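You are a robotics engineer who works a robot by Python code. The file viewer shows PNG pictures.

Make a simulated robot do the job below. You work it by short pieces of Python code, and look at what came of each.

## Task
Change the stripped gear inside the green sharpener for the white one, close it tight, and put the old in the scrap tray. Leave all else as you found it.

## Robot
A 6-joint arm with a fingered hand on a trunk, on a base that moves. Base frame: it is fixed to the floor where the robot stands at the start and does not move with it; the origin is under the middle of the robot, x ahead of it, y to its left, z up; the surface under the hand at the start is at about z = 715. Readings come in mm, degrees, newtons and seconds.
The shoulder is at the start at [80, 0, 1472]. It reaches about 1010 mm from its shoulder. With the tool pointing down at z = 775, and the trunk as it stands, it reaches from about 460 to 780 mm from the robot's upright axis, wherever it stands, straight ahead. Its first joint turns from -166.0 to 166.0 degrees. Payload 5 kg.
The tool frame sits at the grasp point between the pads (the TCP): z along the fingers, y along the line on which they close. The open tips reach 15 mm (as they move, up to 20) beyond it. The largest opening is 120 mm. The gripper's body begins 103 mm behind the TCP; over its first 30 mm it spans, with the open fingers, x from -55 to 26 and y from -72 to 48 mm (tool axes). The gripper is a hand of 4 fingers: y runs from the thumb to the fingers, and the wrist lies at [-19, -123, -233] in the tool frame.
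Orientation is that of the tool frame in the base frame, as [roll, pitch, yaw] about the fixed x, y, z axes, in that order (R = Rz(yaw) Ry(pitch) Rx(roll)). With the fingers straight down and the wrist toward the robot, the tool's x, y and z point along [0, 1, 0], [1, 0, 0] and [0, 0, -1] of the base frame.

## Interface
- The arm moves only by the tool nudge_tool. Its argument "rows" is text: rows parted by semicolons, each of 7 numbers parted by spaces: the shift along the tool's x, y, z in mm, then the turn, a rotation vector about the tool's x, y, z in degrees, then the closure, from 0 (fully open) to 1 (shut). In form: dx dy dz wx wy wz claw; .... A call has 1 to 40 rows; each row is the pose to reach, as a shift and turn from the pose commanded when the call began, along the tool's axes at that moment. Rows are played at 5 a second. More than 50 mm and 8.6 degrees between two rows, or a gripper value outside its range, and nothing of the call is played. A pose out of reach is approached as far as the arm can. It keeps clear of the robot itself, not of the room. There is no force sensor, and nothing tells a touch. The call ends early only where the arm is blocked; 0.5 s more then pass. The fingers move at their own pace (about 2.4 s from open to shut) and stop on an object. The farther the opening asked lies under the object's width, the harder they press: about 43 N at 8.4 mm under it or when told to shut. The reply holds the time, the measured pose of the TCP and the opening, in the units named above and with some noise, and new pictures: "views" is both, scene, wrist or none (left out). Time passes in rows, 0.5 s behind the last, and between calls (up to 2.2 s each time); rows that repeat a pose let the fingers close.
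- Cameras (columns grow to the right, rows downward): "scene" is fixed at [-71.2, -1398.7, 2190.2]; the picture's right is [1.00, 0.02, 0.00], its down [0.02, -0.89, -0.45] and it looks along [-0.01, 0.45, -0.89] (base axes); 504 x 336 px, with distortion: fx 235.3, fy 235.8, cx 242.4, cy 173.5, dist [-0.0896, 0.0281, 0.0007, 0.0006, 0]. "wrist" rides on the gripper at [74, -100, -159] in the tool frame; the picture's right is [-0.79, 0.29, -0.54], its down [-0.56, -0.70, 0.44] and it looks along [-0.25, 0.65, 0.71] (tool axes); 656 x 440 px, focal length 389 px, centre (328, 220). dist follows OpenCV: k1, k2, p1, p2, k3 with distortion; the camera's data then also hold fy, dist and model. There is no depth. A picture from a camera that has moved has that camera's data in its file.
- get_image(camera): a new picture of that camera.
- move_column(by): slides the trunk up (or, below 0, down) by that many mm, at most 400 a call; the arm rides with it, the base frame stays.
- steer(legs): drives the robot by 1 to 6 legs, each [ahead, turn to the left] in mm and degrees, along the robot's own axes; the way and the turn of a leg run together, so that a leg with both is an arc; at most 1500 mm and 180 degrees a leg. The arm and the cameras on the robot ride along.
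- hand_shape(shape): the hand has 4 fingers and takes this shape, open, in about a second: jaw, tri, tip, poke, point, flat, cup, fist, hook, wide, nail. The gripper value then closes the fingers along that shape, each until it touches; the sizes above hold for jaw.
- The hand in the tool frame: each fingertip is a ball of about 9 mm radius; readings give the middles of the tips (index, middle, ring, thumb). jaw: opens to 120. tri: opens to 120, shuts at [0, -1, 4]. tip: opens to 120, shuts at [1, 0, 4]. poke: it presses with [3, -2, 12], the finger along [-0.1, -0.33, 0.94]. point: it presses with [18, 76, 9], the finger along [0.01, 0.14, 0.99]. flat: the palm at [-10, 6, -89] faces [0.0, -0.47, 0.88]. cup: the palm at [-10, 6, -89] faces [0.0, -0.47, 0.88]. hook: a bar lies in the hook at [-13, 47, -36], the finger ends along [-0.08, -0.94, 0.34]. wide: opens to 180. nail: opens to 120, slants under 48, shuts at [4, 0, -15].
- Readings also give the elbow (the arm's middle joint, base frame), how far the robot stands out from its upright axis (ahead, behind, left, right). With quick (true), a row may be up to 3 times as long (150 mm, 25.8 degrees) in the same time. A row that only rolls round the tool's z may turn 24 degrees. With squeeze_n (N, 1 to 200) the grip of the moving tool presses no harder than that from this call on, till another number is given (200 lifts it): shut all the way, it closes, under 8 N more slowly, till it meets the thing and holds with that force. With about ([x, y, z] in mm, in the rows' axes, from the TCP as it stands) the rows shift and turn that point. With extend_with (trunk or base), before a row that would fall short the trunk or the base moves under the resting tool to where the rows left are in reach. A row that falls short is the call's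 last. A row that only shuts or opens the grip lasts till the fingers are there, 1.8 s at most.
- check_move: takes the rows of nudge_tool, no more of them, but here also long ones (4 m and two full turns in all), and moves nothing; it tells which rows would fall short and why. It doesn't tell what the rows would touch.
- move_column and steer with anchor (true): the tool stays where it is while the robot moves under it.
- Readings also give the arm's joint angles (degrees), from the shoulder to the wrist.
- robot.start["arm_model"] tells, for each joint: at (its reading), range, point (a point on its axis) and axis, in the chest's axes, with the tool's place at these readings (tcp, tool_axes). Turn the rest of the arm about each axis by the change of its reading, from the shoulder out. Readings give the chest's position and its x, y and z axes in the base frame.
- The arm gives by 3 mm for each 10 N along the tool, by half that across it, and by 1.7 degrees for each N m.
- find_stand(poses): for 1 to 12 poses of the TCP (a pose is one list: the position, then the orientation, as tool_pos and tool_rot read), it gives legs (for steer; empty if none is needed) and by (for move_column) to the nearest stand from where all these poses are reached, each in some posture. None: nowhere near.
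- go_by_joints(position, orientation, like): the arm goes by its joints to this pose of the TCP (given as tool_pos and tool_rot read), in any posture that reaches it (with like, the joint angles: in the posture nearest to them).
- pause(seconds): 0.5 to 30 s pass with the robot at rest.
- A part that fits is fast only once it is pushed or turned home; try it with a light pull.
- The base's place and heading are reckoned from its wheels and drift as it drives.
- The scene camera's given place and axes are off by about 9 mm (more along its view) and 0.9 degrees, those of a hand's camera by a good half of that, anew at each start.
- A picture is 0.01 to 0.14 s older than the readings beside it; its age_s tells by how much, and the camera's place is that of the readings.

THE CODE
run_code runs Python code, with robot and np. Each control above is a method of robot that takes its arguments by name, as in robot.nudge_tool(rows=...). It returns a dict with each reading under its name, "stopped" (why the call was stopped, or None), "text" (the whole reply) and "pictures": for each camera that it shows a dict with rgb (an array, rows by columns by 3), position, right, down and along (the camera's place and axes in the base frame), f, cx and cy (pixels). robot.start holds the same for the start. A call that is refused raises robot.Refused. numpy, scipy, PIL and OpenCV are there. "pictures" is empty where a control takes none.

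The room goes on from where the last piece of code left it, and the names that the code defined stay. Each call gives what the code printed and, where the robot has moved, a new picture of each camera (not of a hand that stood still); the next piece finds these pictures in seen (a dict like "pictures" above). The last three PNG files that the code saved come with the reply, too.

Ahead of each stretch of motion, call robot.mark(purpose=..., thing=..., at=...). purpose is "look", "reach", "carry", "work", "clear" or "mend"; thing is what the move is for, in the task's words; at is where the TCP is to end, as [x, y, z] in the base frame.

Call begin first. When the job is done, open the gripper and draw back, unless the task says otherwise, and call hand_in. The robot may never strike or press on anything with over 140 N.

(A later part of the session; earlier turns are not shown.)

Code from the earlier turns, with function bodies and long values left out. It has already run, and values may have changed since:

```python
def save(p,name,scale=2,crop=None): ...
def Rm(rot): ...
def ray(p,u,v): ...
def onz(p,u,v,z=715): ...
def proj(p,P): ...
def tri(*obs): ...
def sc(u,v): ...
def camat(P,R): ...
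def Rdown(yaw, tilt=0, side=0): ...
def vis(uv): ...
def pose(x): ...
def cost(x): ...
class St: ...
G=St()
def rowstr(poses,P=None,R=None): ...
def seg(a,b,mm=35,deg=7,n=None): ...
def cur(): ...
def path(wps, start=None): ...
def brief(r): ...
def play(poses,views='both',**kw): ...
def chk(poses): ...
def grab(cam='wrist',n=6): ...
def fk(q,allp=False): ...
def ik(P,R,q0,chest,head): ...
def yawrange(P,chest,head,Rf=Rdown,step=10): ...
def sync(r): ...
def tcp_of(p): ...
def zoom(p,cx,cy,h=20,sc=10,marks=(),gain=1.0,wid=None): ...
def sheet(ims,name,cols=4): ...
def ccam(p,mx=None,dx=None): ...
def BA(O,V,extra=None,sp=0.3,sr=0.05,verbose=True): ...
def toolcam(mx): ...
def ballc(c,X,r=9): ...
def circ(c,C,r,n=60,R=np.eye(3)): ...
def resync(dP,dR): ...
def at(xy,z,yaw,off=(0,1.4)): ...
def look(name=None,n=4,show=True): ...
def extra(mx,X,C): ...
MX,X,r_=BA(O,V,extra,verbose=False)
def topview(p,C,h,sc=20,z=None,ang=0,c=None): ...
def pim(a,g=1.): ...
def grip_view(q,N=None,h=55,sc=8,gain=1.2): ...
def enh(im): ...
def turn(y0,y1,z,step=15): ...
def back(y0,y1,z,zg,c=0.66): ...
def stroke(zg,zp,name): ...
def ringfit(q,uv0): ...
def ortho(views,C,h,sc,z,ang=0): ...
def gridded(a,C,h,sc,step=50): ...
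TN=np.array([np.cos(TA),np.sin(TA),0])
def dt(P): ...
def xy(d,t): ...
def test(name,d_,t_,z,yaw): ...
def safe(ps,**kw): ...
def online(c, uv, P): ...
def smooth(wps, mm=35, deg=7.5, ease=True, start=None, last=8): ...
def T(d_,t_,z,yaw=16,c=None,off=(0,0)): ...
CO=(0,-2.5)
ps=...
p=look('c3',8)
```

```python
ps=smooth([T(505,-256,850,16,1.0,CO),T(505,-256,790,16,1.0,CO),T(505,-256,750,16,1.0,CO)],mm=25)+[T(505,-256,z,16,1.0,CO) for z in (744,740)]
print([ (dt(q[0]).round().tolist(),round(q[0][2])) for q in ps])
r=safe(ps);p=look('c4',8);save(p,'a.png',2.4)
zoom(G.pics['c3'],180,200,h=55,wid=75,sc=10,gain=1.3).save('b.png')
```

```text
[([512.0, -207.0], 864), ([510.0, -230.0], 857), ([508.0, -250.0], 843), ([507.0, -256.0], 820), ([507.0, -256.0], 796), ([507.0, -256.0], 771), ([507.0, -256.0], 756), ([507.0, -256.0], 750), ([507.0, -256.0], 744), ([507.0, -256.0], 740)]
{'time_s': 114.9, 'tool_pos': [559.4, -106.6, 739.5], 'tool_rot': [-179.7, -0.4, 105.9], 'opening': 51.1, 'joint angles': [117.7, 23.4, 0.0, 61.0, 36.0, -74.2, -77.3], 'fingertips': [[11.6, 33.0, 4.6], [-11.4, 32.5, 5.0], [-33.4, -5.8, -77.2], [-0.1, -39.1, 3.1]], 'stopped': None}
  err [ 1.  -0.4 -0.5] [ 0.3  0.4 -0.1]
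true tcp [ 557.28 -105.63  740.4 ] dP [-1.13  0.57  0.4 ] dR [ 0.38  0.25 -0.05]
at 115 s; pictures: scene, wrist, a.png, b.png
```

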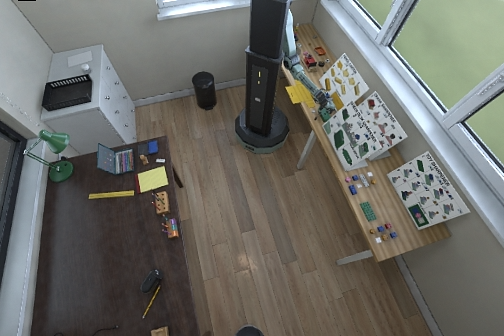

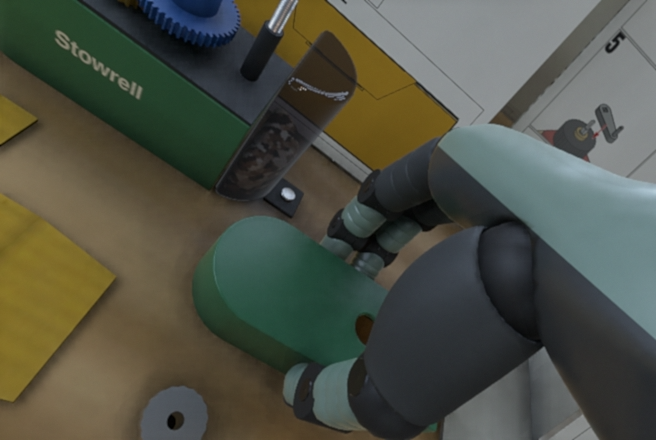

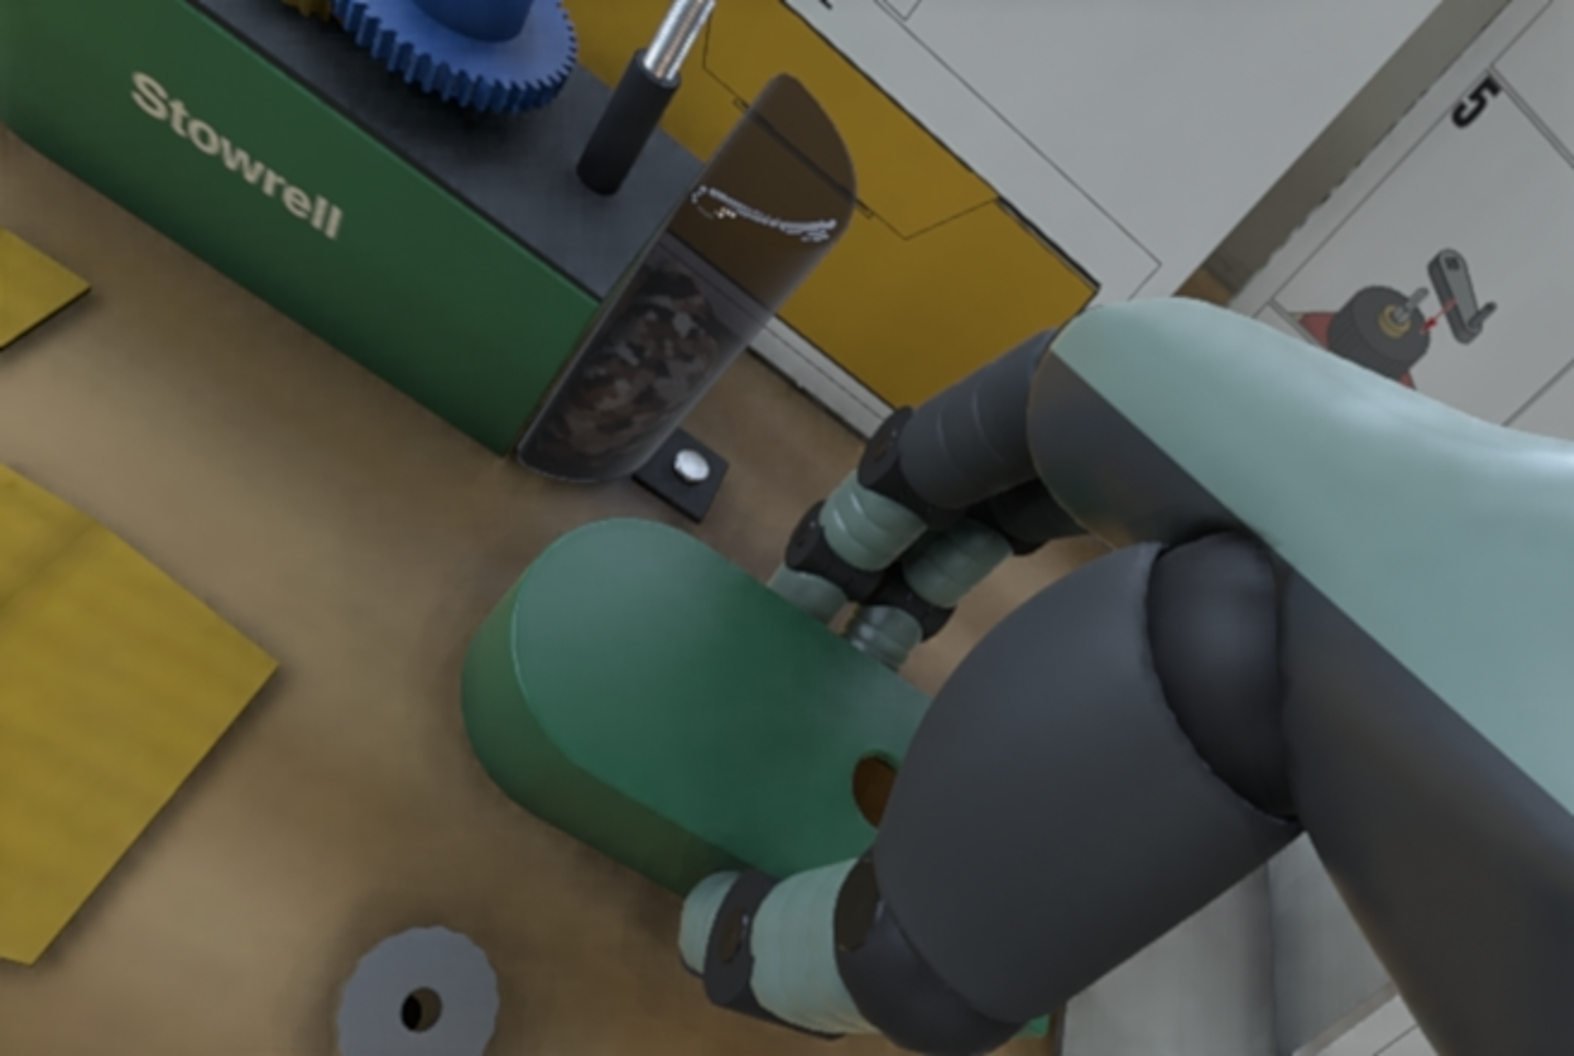

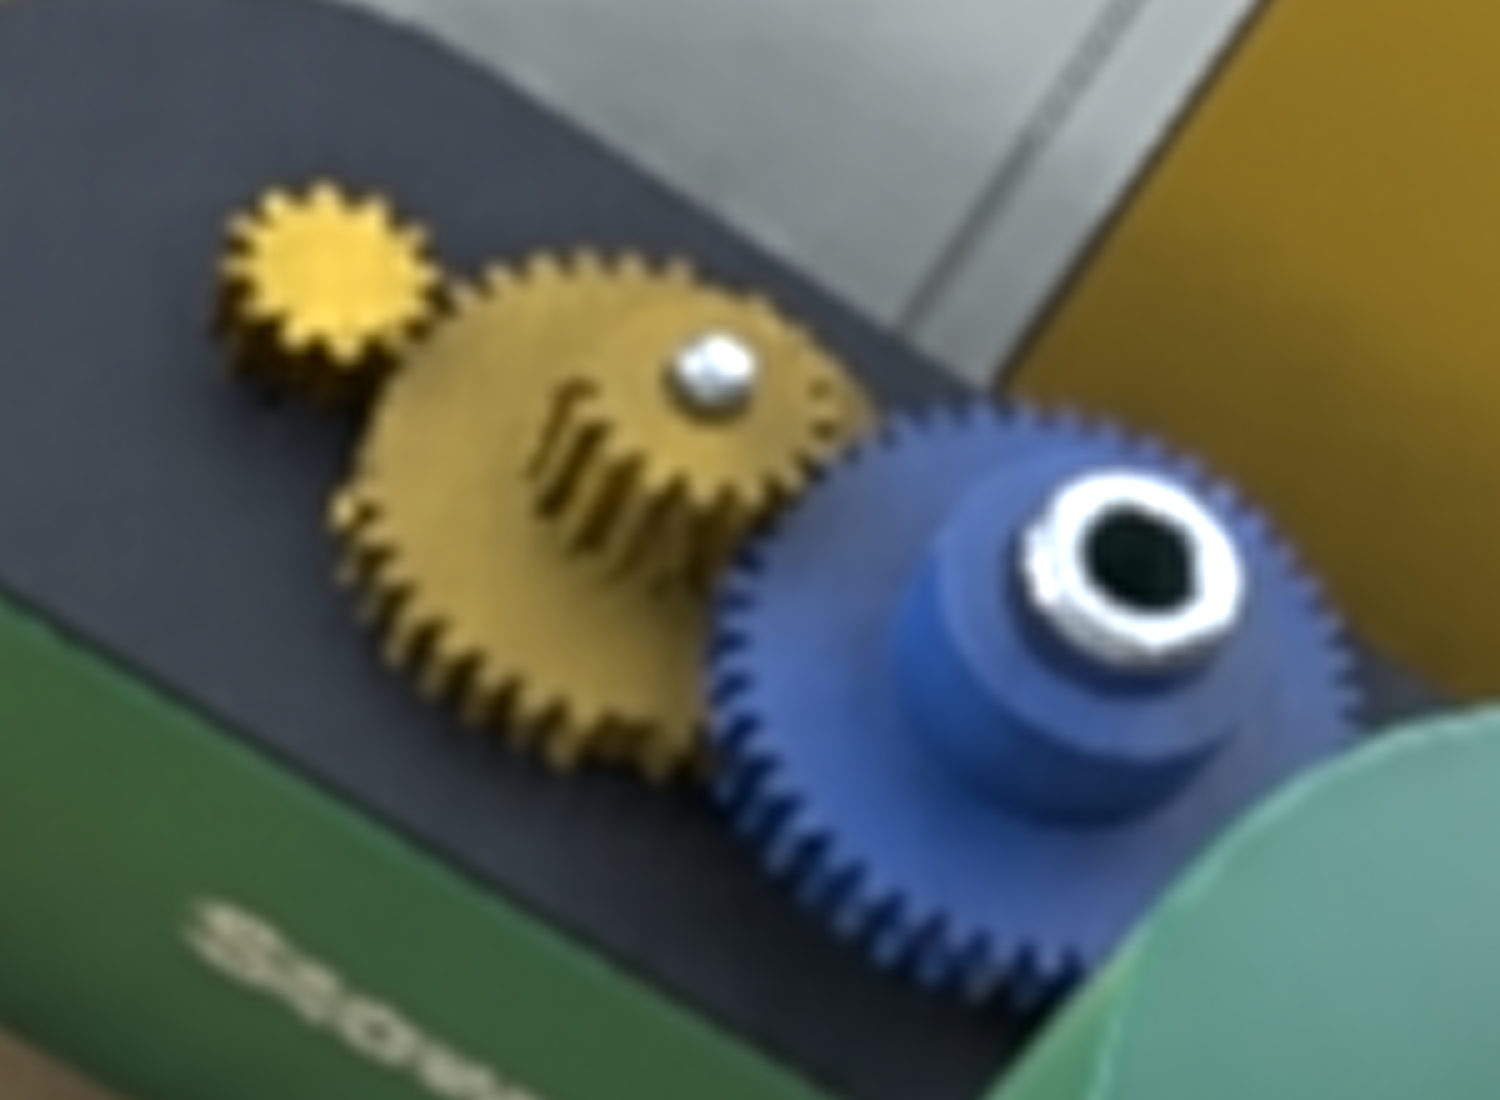

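```python
robot.mark(purpose='clear',thing="green sharpener's cover",at=[*xy(505,-256),790])
r=safe([T(505,-256,738.5,16,1.0,CO),T(505,-256,738.5,16,0.40,CO),T(505,-256,752,16,0.36,CO),T(505,-256,775,16,0.36,CO),T(505,-256,800,16,0.36,CO)]);p=look('c5',8)
q=G.pics['c3'];c=ccam(q)
def zc(uv): return (105+uv[0]/10,145+uv[1]/10)
def onplane(c,uv,d0=574.7):
    o,d=ray(c,*uv);t=(d0-o@TN)/(d@TN);P=o+t*d;return np.r_[dt(P),P[2]]
for n,uv in dict(tube=(1138,556),pin=(716,367),brass=(328,272),tanTop=(708,388),hubTop=(1100,600),blueTop=(1035,695),tanWheel=(610,490)).items(): print(n,onplane(c,zc(uv)))
save(p,'a.png',2.4)
```

```text
{'time_s': 117.4, 'tool_pos': [558.9, -105.1, 798.7], 'tool_rot': [-179.7, -0.2, 105.9], 'opening': 75.7, 'joint angles': [117.7, 22.0, 0.0, 73.0, 34.7, -82.7, -71.1], 'fingertips': [[12.4, 47.0, 4.3], [-10.4, 46.7, 5.7], [-32.7, -7.4, -65.5], [0.1, -47.7, 4.1]], 'stopped': None}
  err [ 0.5  1.1 -1.3] [ 0.11  0.34 -0.1 ]
true tcp [ 556.97 -104.85  798.14] dP [-1.43  1.34 -1.86] dR [ 0.31  0.31 -0.13]
tube [ 574.7  -115.98  808.8 ]
pin [574.7  -86.02 800.17]
brass [574.7  -60.38 784.14]
tanTop [574.7  -86.16 797.55]
hubTop [ 574.7  -115.57  801.97]
blueTop [ 574.7  -115.61  787.54]
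tanWheel [574.7  -83.3  780.09]
at 117 s; pictures: scene, wrist, a.png
```

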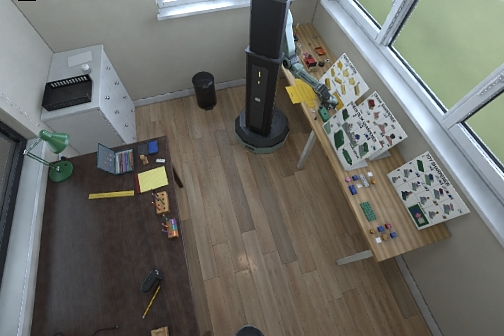

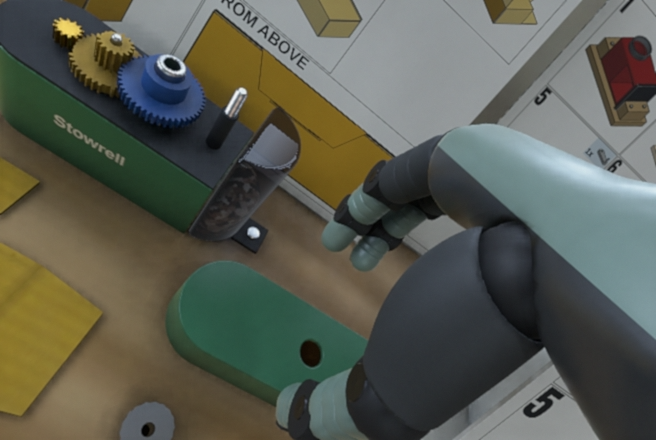

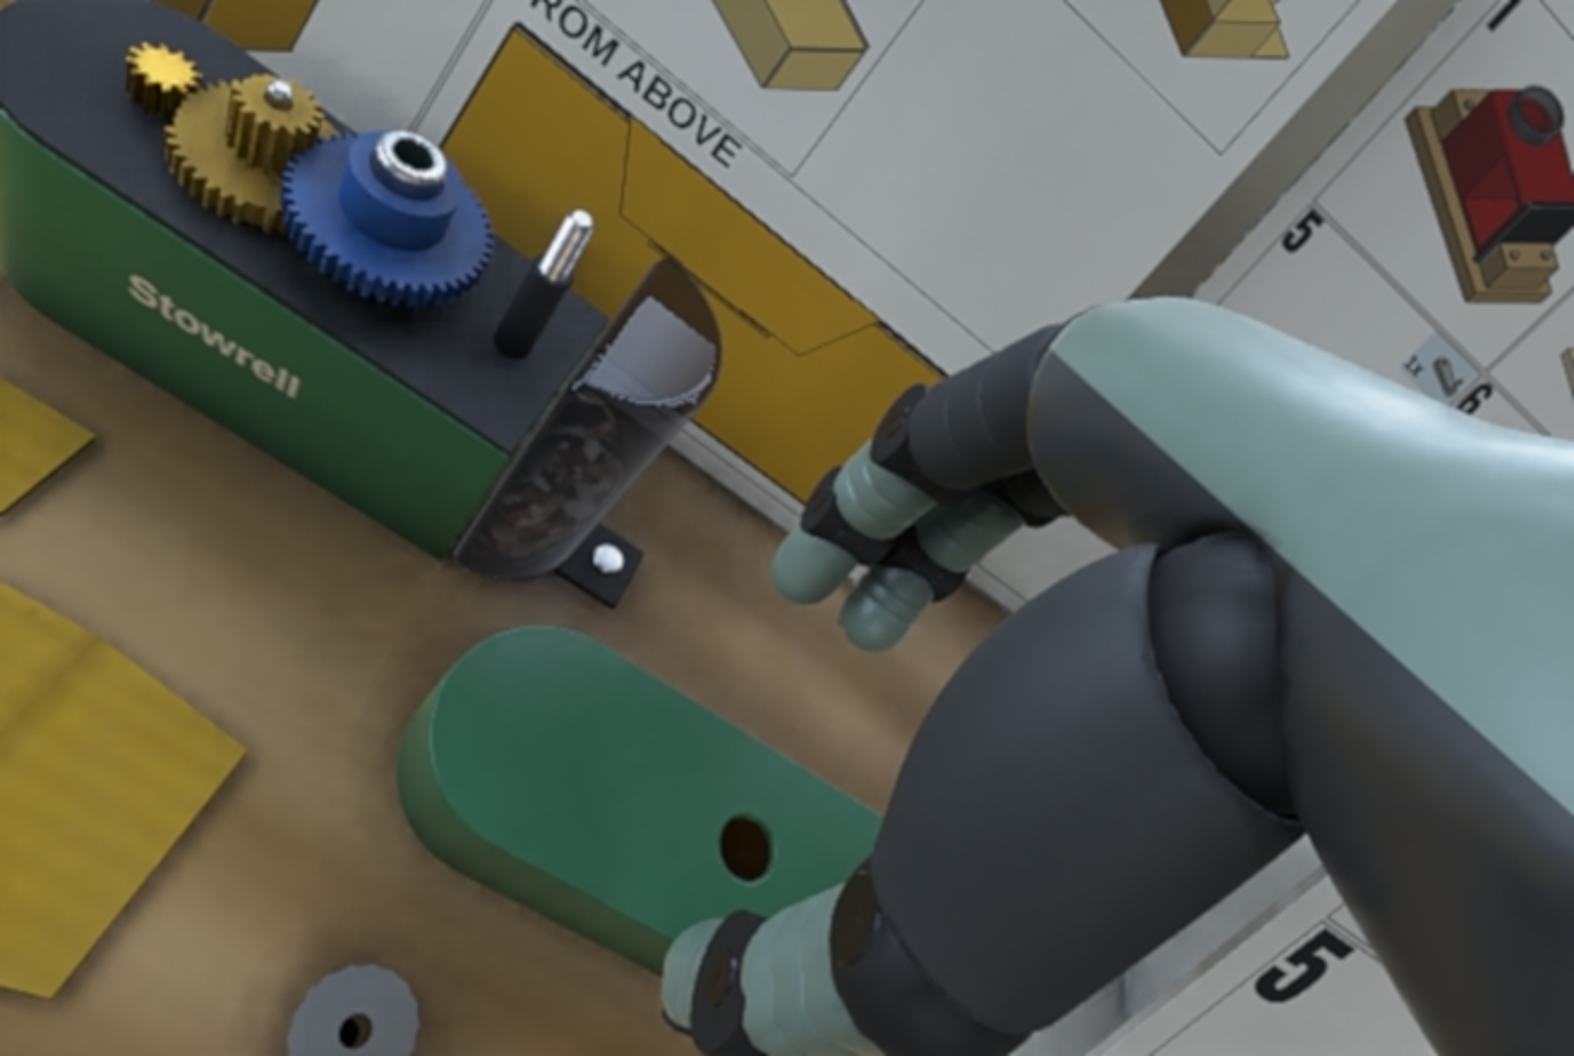

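```python
def C3(d_,t_,z): return np.array([*xy(d_,t_),z])
def model(c,items): return [circ(c,C3(574.7,t,z),r) for t,z,r in items]
items=[(-115.2,809,7.5),(-115.2,802,12.5),(-115.2,789,12.5),(-115.2,789,24),(-115.2,783.5,24),(-85.2,797.5,8),(-85.2,782.5,20),(-85.2,777,20),(-60.2,784,7),(-85.2,800.5,2),(-152.3,822.5,2.5),(-152.3,776,4)]
def shiftcam(c,P,uv):   # move the camera so that P lands on uv
    c=dict(c)
    for _ in range(3):
        e=proj(c,P)-uv;z=(P-c['position'])@c['along'];c['position']=c['position']+(e[0]*c['right']+e[1]*c['down'])*z/c['f']
    return c
q=G.pics['c5'];c=shiftcam(ccam(q),C3(574.7,-115.2,809),np.array([413,156])/2.4)
a=zoom(q,150,80,h=75,wid=110,sc=7,gain=1.4,marks=model(c,items));a.save('a.png')
q=G.pics['c3'];c=shiftcam(ccam(q),C3(574.7,-115.2,809),np.array(zc((1138,556))))
zoom(q,180,200,h=55,wid=75,sc=10,gain=1.3,marks=model(c,items)).save('b.png')
```

```text
at 117 s; pictures: a.png, b.png
```

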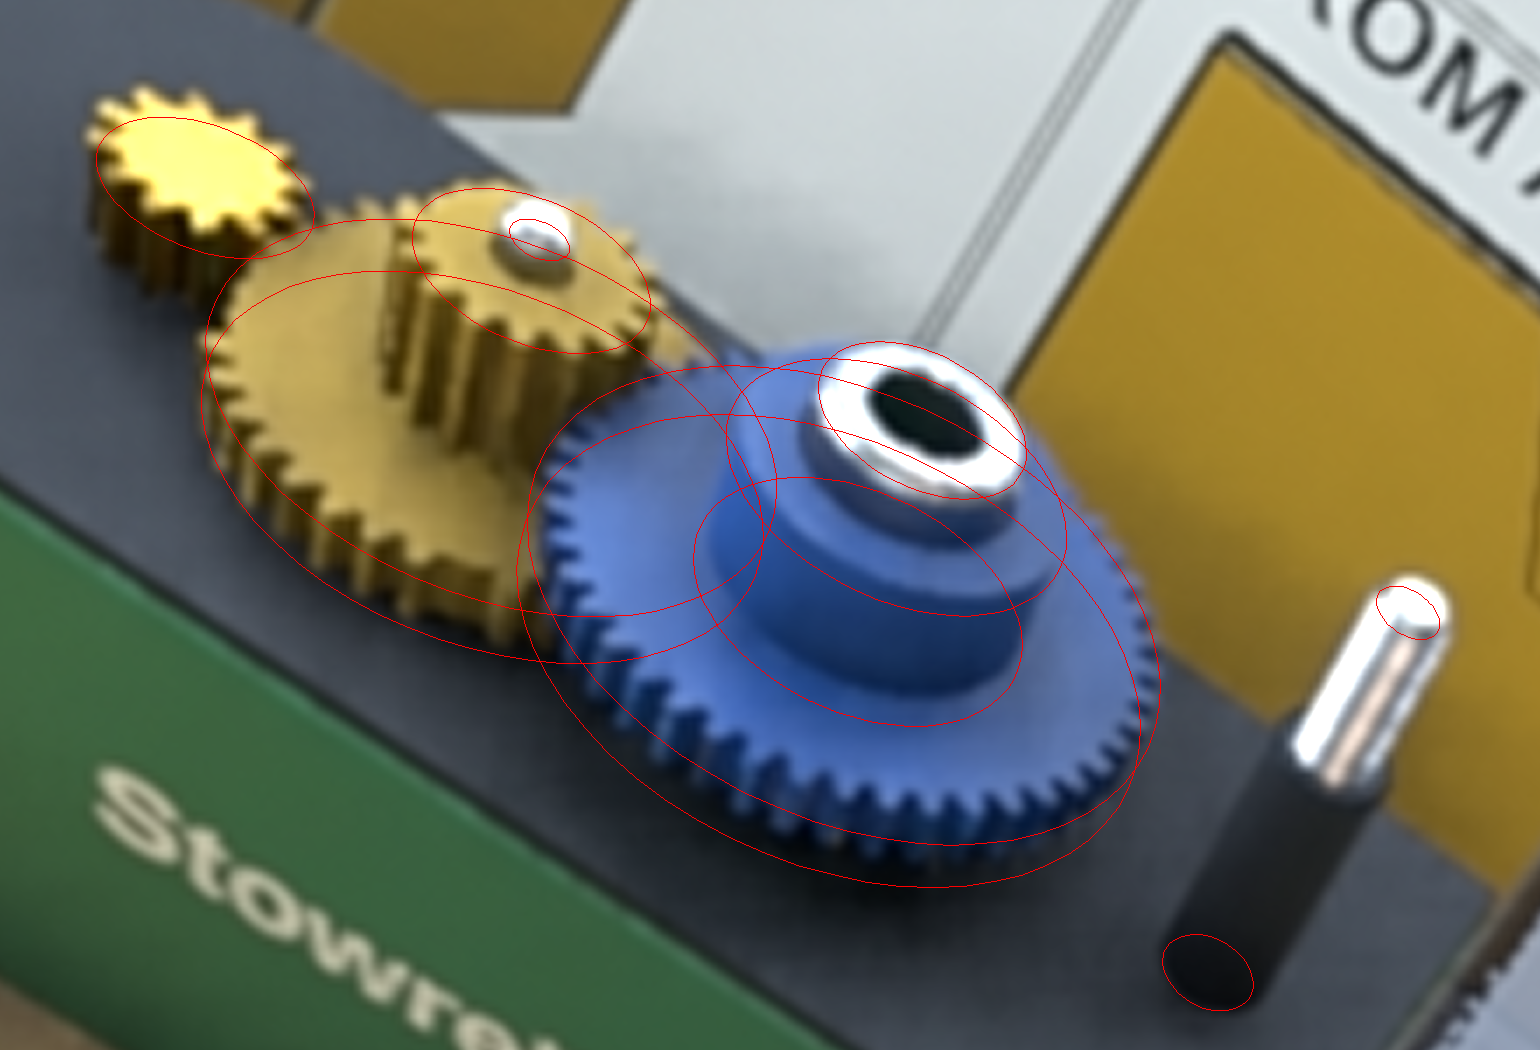

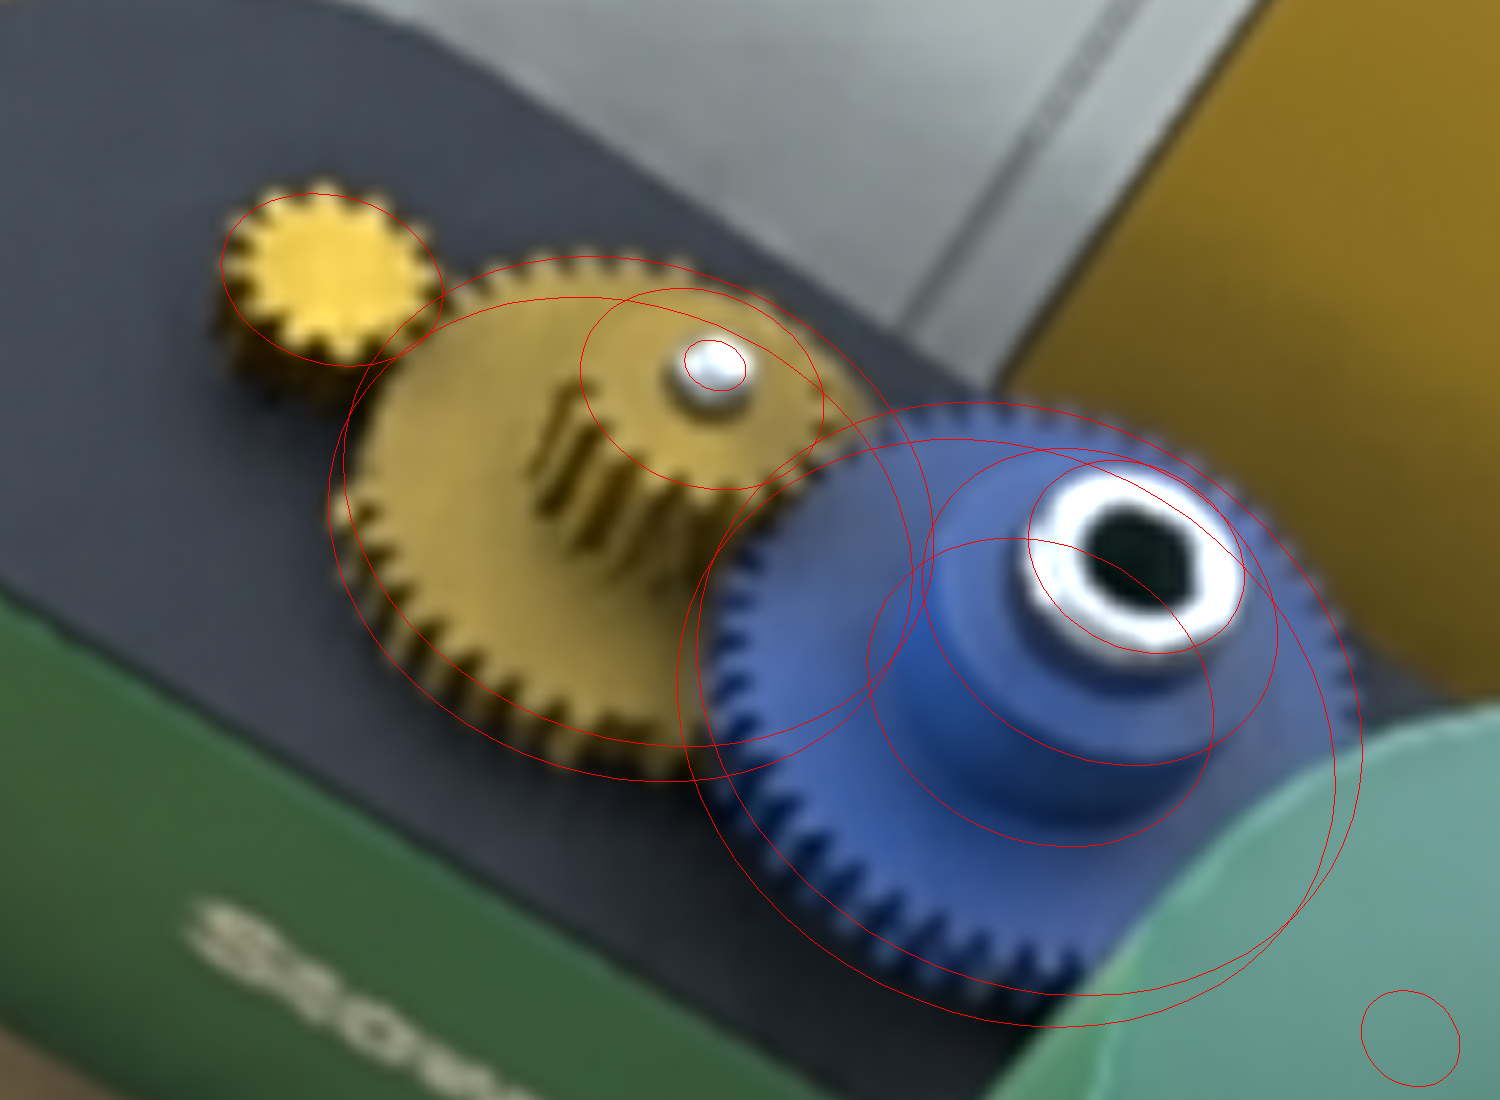

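```python
BT=-115.3;DD=574.7;BO=(0,-0.7)
robot.mark(purpose='reach',thing='blue gear (lies over the stripped gear)',at=[*xy(DD,BT),805])
ps=smooth([T(515,-225,850,16,0.55),T(560,-135,862,16,0.68),T(DD,BT,852,16,0.70,BO),T(DD,BT,822,16,0.70,BO)],mm=28)
print([ (dt(q[0]).round().tolist(),round(q[0][2])) for q in ps])
r=safe(ps,squeeze_n=10);p=look('b0',8)
items=[(-115.2,809,6.8),(-115.2,803,12),(-115.2,791,12),(-115.2,791,23.5),(-85.2,798,9),(-85.2,783.5,20),(-60.2,785,7),(-85.2,801,2)]
zoom(p,290,300,h=75,wid=100,sc=7,gain=1.3,marks=model(ccam(p),items)).save('a.png')
```

```text
[([509.0, -249.0], 812), ([513.0, -235.0], 832), ([520.0, -217.0], 846), ([530.0, -196.0], 853), ([540.0, -174.0], 857), ([552.0, -153.0], 859), ([563.0, -131.0], 859), ([575.0, -116.0], 846), ([575.0, -115.0], 829), ([575.0, -115.0], 822)]
{'time_s': 119.9, 'tool_pos': [585.4, 48.9, 821.8], 'tool_rot': [-179.7, -0.3, 105.8], 'opening': 35.9, 'joint angles': [103.0, 8.4, 0.0, 96.3, 30.0, -83.2, -53.4], 'fingertips': [[10.2, 26.9, 5.3], [-10.5, 26.8, 5.3], [-32.9, -9.1, -65.6], [1.2, -29.1, 3.8]], 'stopped': None}
  err [ 0.51  1.13 -0.2 ] [ 0.21  0.37 -0.2 ]
true tcp [585.33  48.29 820.84] dP [ 0.44  0.52 -1.16] dR [ 0.46  0.35 -0.02]
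at 120 s; pictures: scene, wrist, a.png
```

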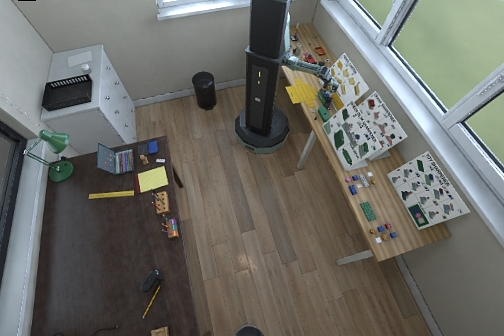

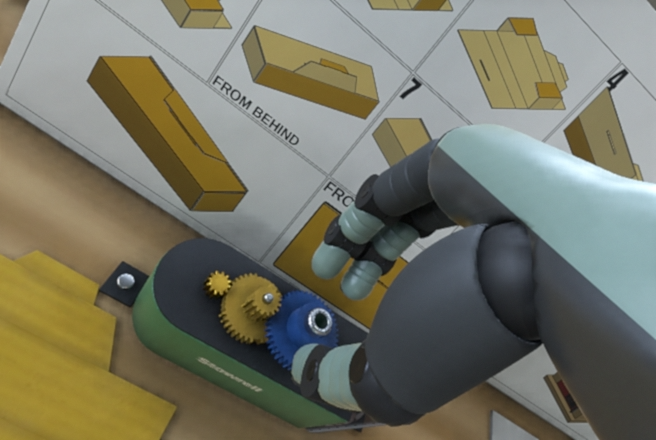

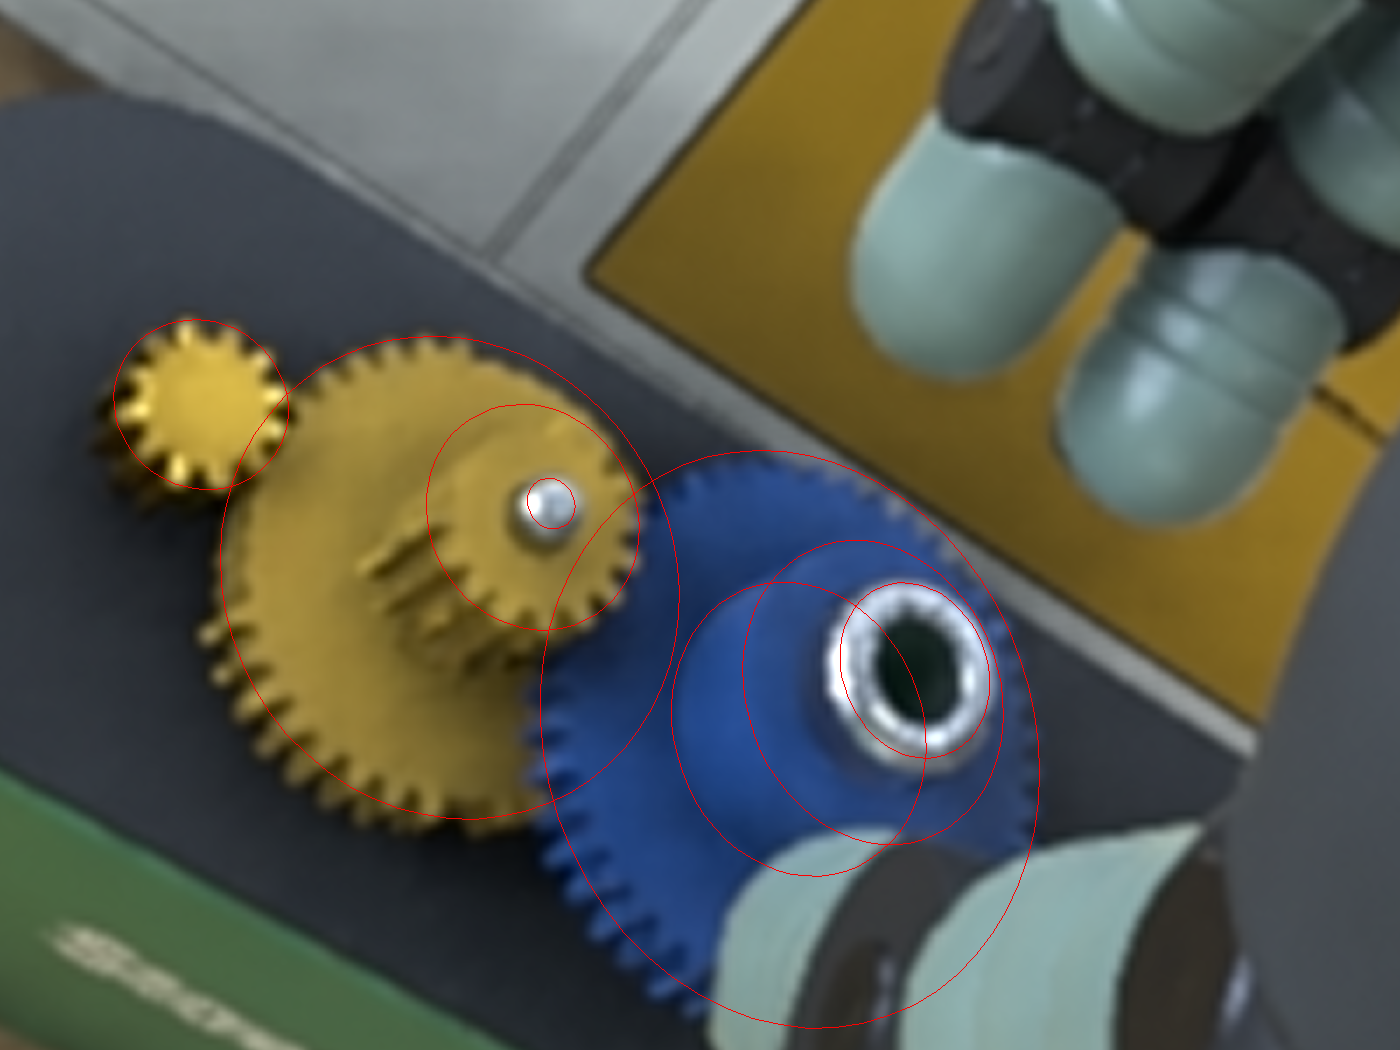

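```python
ps=[T(DD,BT,z,16,c,BO) for z,c in ((813,0.73),(807,0.73),(804.5,0.73),(804.5,1.0),(804.5,1.0),(804.5,1.0))]
r=safe(ps);p=look('b1',8)
zoom(p,310,300,h=65,wid=90,sc=8,gain=1.3,marks=[ballc(toolcam(MX),p['ft'][i]) for i in (0,1,3)]).save('a.png')
```

```text
{'time_s': 122.0, 'tool_pos': [586.6, 47.6, 805.0], 'tool_rot': [-179.8, -0.3, 105.8], 'opening': 22.2, 'joint angles': [103.1, 8.1, 0.0, 93.8, 30.3, -80.8, -55.0], 'fingertips': [[11.5, 17.2, 5.3], [-10.9, 22.2, 5.2], [-33.1, -7.8, -68.5], [0.6, -19.5, 3.2]], 'stopped': None}
  err [ 1.71 -0.17  0.5 ] [ 0.23  0.27 -0.2 ]
true tcp [583.73  47.3  805.21] dP [-1.16 -0.46  0.71] dR [ 0.37  0.3  -0.07]
at 122 s; pictures: scene, wrist, a.png
```

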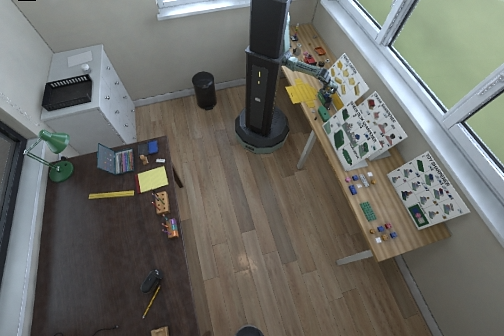

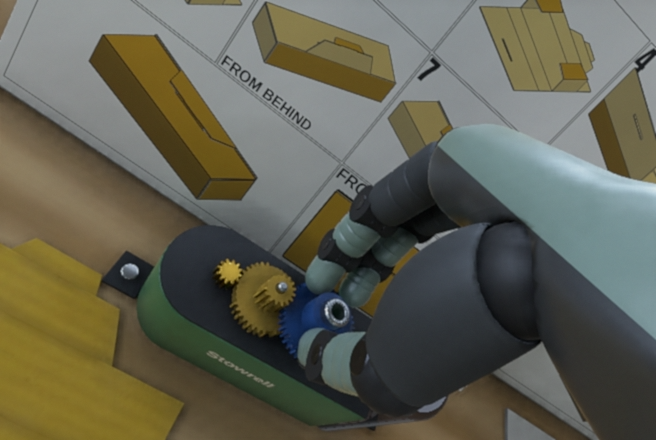

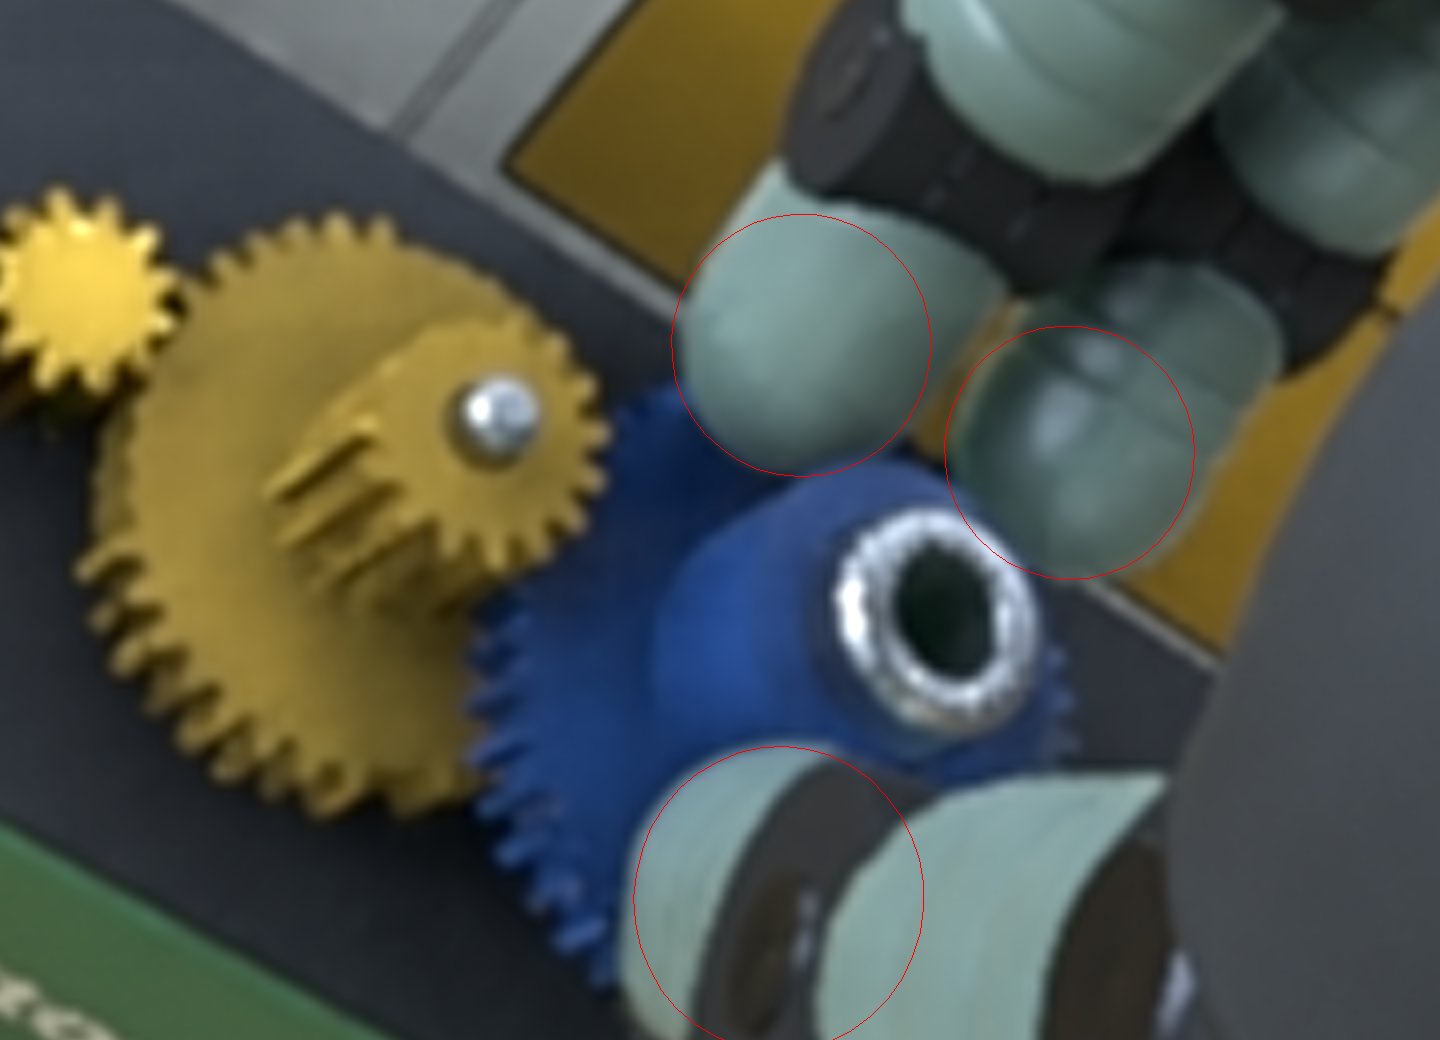

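```python
robot.mark(purpose='mend',thing='blue gear (seat the fingers on its hub)',at=[*xy(DD,BT),805.3])
BO=(0,0.3)
ps=[T(DD,BT,z,16,c,BO) for z,c in ((805.5,0.76),(807,0.76),(807,0.83),(805.2,0.83),(805.2,1.0),(805.2,1.0),(805.2,1.0))]
r=safe(ps);p=look('b2',8)
zoom(p,310,300,h=65,wid=90,sc=8,gain=1.3,marks=[ballc(toolcam(MX),p['ft'][i]) for i in (0,1,3)]).save('a.png')
```

```text
{'time_s': 124.2, 'tool_pos': [584.0, 46.8, 806.3], 'tool_rot': [-179.8, -0.3, 105.8], 'opening': 21.3, 'joint angles': [103.3, 8.1, 0.0, 94.0, 30.3, -81.0, -55.1], 'fingertips': [[11.7, 17.0, 4.2], [-11.3, 17.5, 3.0], [-32.5, -6.0, -76.1], [-0.4, -17.1, 3.0]], 'stopped': None}
  err [ 0.07 -0.69  1.1 ] [ 0.23  0.27 -0.2 ]
true tcp [583.05  45.54 805.87] dP [-0.88 -1.96  0.67] dR [ 0.41  0.3  -0.17]
at 124 s; pictures: scene, wrist, a.png
```

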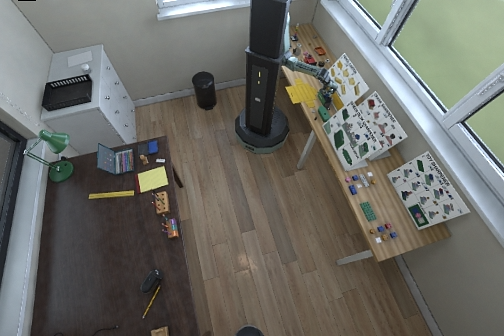

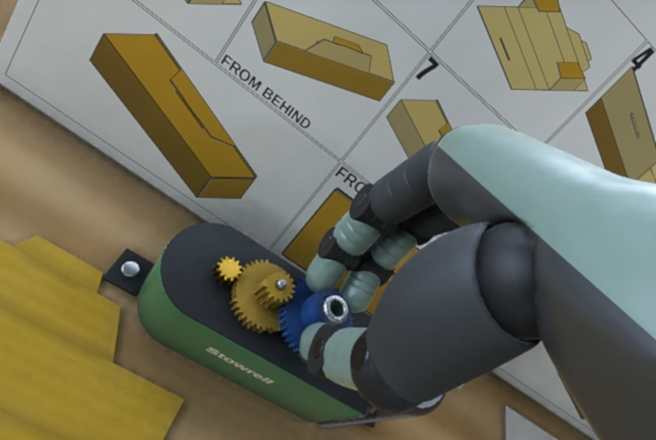

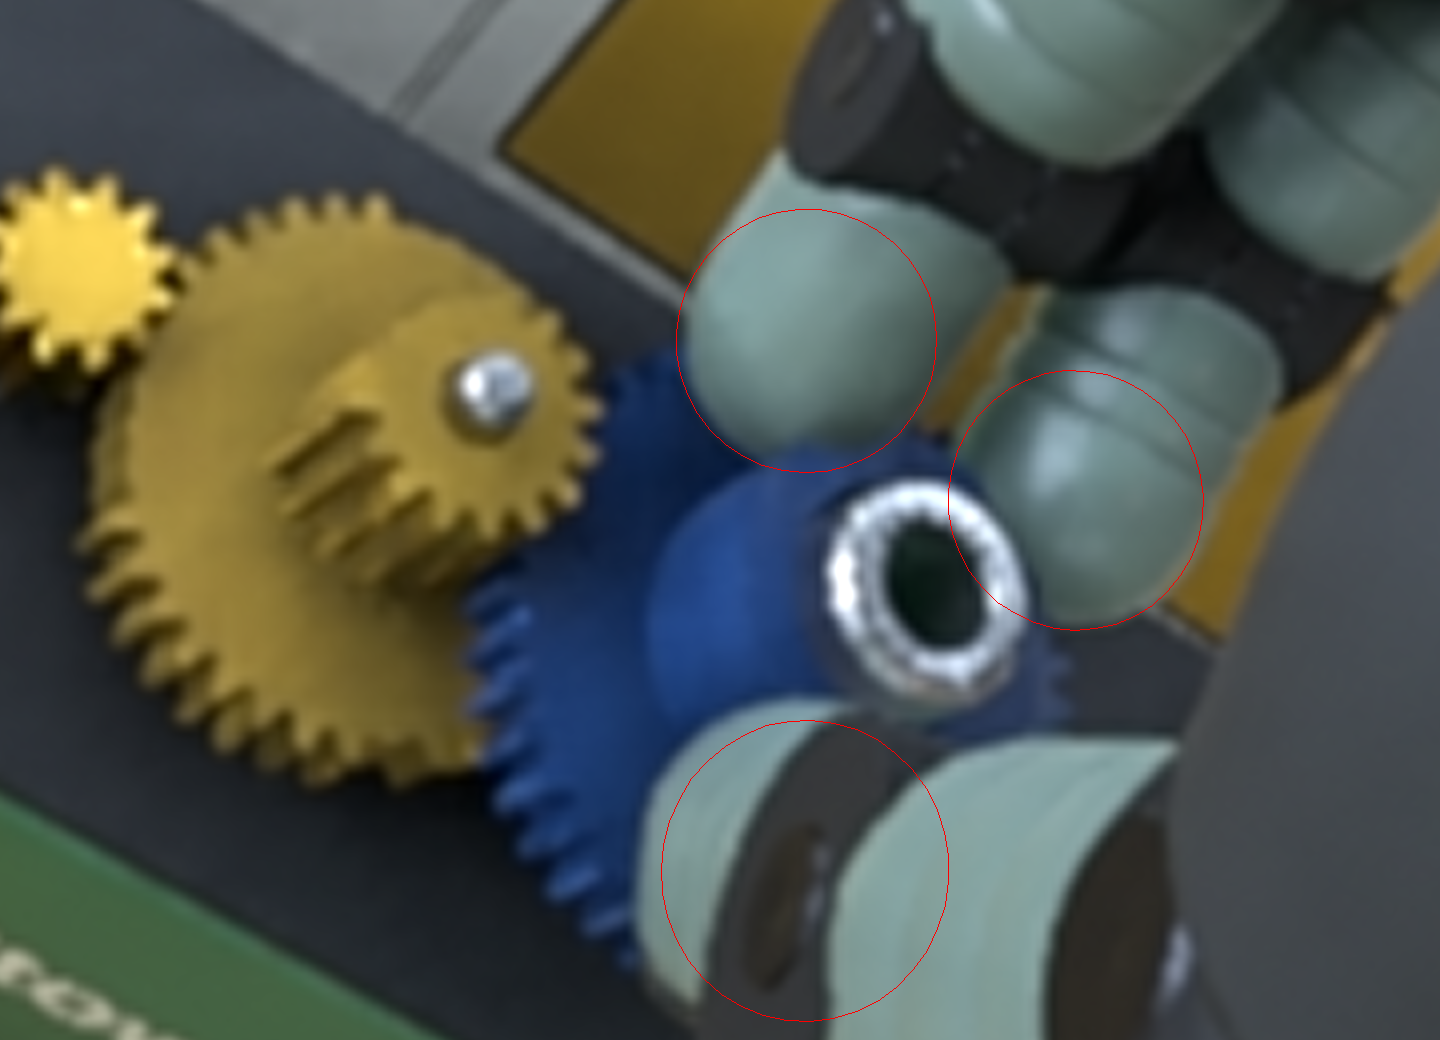

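```python
BP=(575,178)
robot.mark(purpose='carry',thing='blue gear (lift off and park)',at=[*xy(*BP),736])
BO=(0,0.8)
r=safe([T(DD,BT,z,16,1.0,BO) for z in (807.5,811,816)]);p=look('b3',8)
zoom(p,310,300,h=65,wid=90,sc=8,gain=1.3,marks=[ballc(toolcam(MX),p['ft'][i]) for i in (0,1,3)]).save('a.png')
```

```text
{'time_s': 125.1, 'tool_pos': [582.8, 46.4, 815.9], 'tool_rot': [-179.8, -0.3, 105.7], 'opening': 20.9, 'joint angles': [103.3, 8.1, 0.0, 95.7, 30.2, -82.5, -54.1], 'fingertips': [[11.7, 17.0, 4.2], [-11.3, 17.5, 3.0], [-32.4, -5.5, -77.9], [-0.4, -17.1, 3.0]], 'stopped': None}
  err [-0.65 -0.95 -0.1 ] [ 0.23  0.27 -0.3 ]
true tcp [583.6   46.7  815.97] dP [ 0.15 -0.66 -0.03] dR [ 0.38  0.27 -0.1 ]
at 125 s; pictures: scene, wrist, a.png
```

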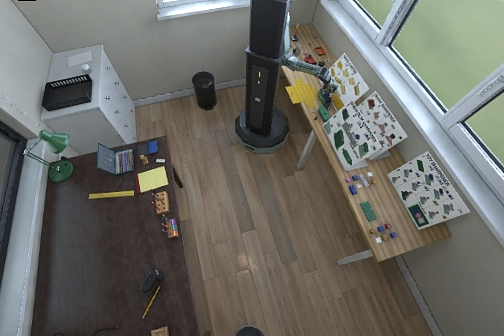

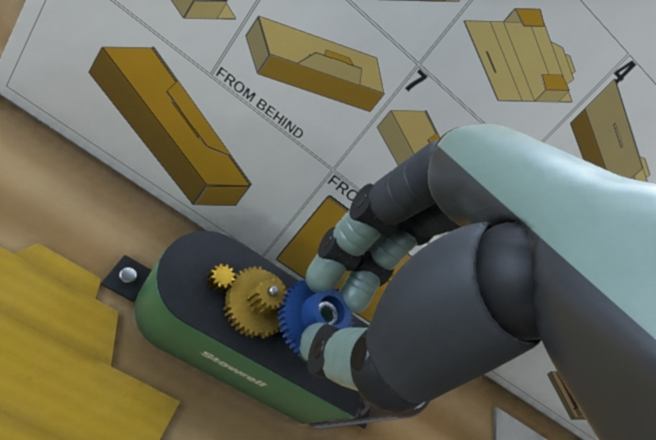

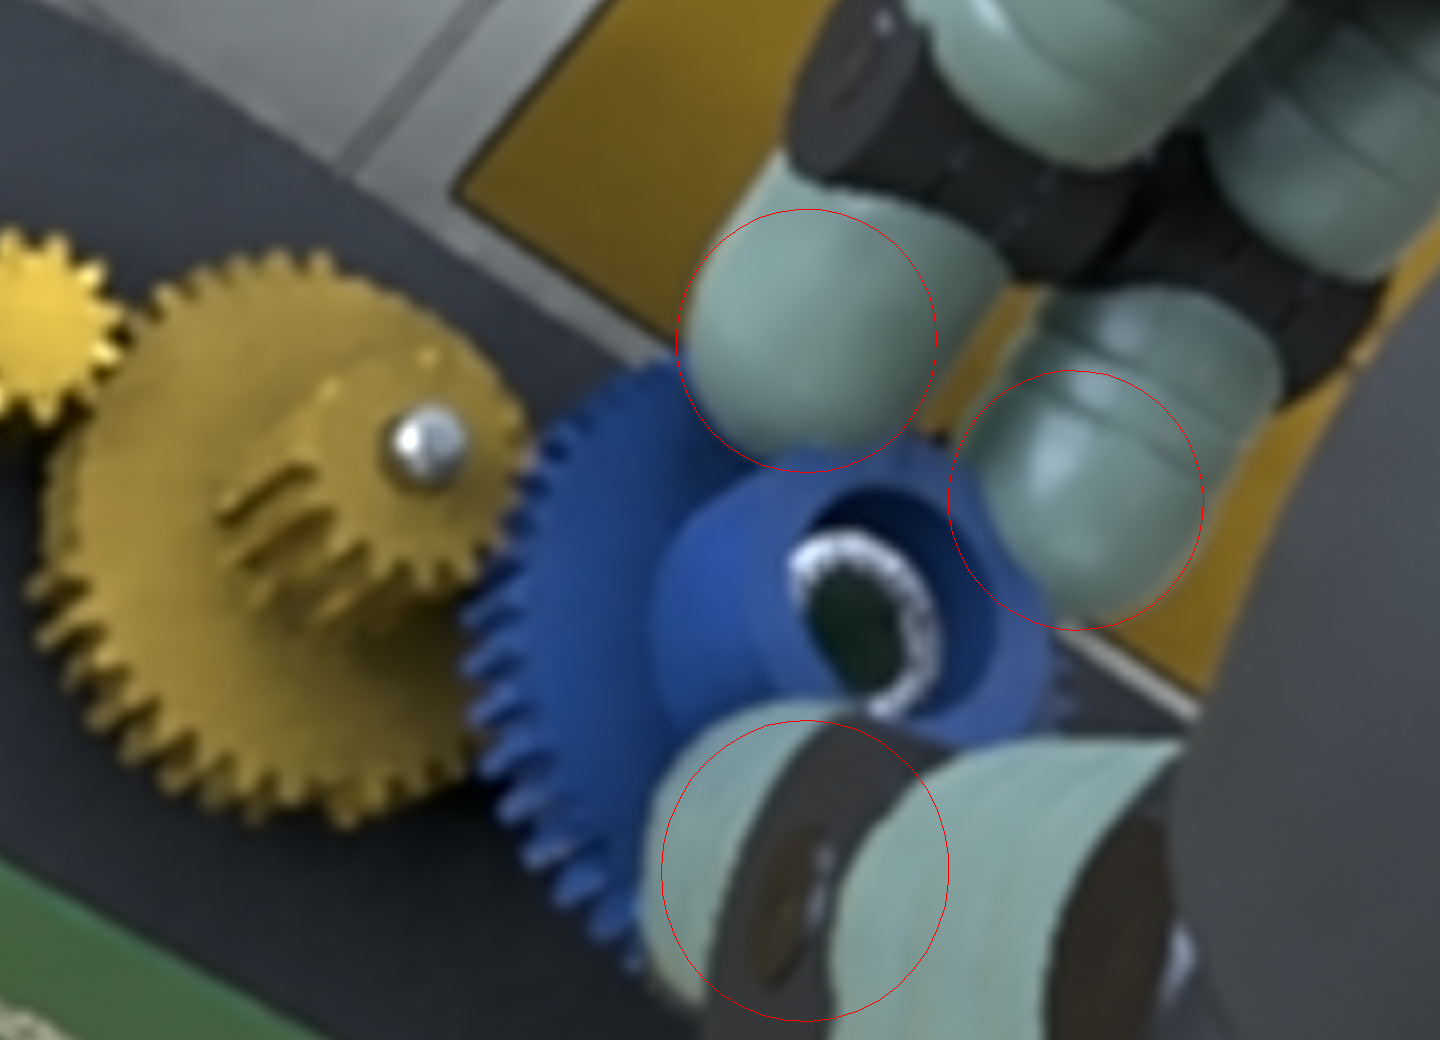

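```python
BP=(570,178)
ps=[T(DD,BT,z,16,1.0,BO) for z in (824,833)]
ps+=smooth([T(DD,BT,850,16,1.0,BO),T(570,0,850,16,1.0,BO),T(570,178,830,16,1.0,BO),T(*BP,752,16,1.0,BO)],mm=30,start=ps[-1])
print([ (dt(q[0]).round().tolist(),round(q[0][2])) for q in ps])
r=safe(ps);p=look('b4',8);save(p,'a.png',2.4)
```

```text
[([574.0, -115.0], 824), ([574.0, -115.0], 833), ([574.0, -110.0], 846), ([573.0, -81.0], 850), ([571.0, -52.0], 850), ([570.0, -22.0], 849), ([570.0, 7.0], 848), ([569.0, 36.0], 845), ([569.0, 65.0], 843), ([569.0, 95.0], 839), ([569.0, 123.0], 834), ([569.0, 151.0], 825), ([569.0, 173.0], 806), ([569.0, 178.0], 777), ([569.0, 178.0], 759), ([569.0, 178.0], 752)]
{'time_s': 128.7, 'tool_pos': [498.6, 326.6, 754.6], 'tool_rot': [-179.6, -0.3, 105.9], 'opening': 20.7, 'joint angles': [63.3, -18.6, 0.0, 112.0, 11.5, -58.3, -18.9], 'fingertips': [[11.7, 17.0, 4.2], [-11.3, 17.5, 3.0], [-32.4, -5.5, -77.9], [-0.2, -17.3, 2.0]], 'stopped': None}
  err [ 0.51 -1.4   2.6 ] [ 0.18  0.47 -0.1 ]
true tcp [498.2  327.47 753.49] dP [ 0.11 -0.52  1.49] dR [ 0.47  0.28 -0.07]
at 129 s; pictures: scene, wrist, a.png
```

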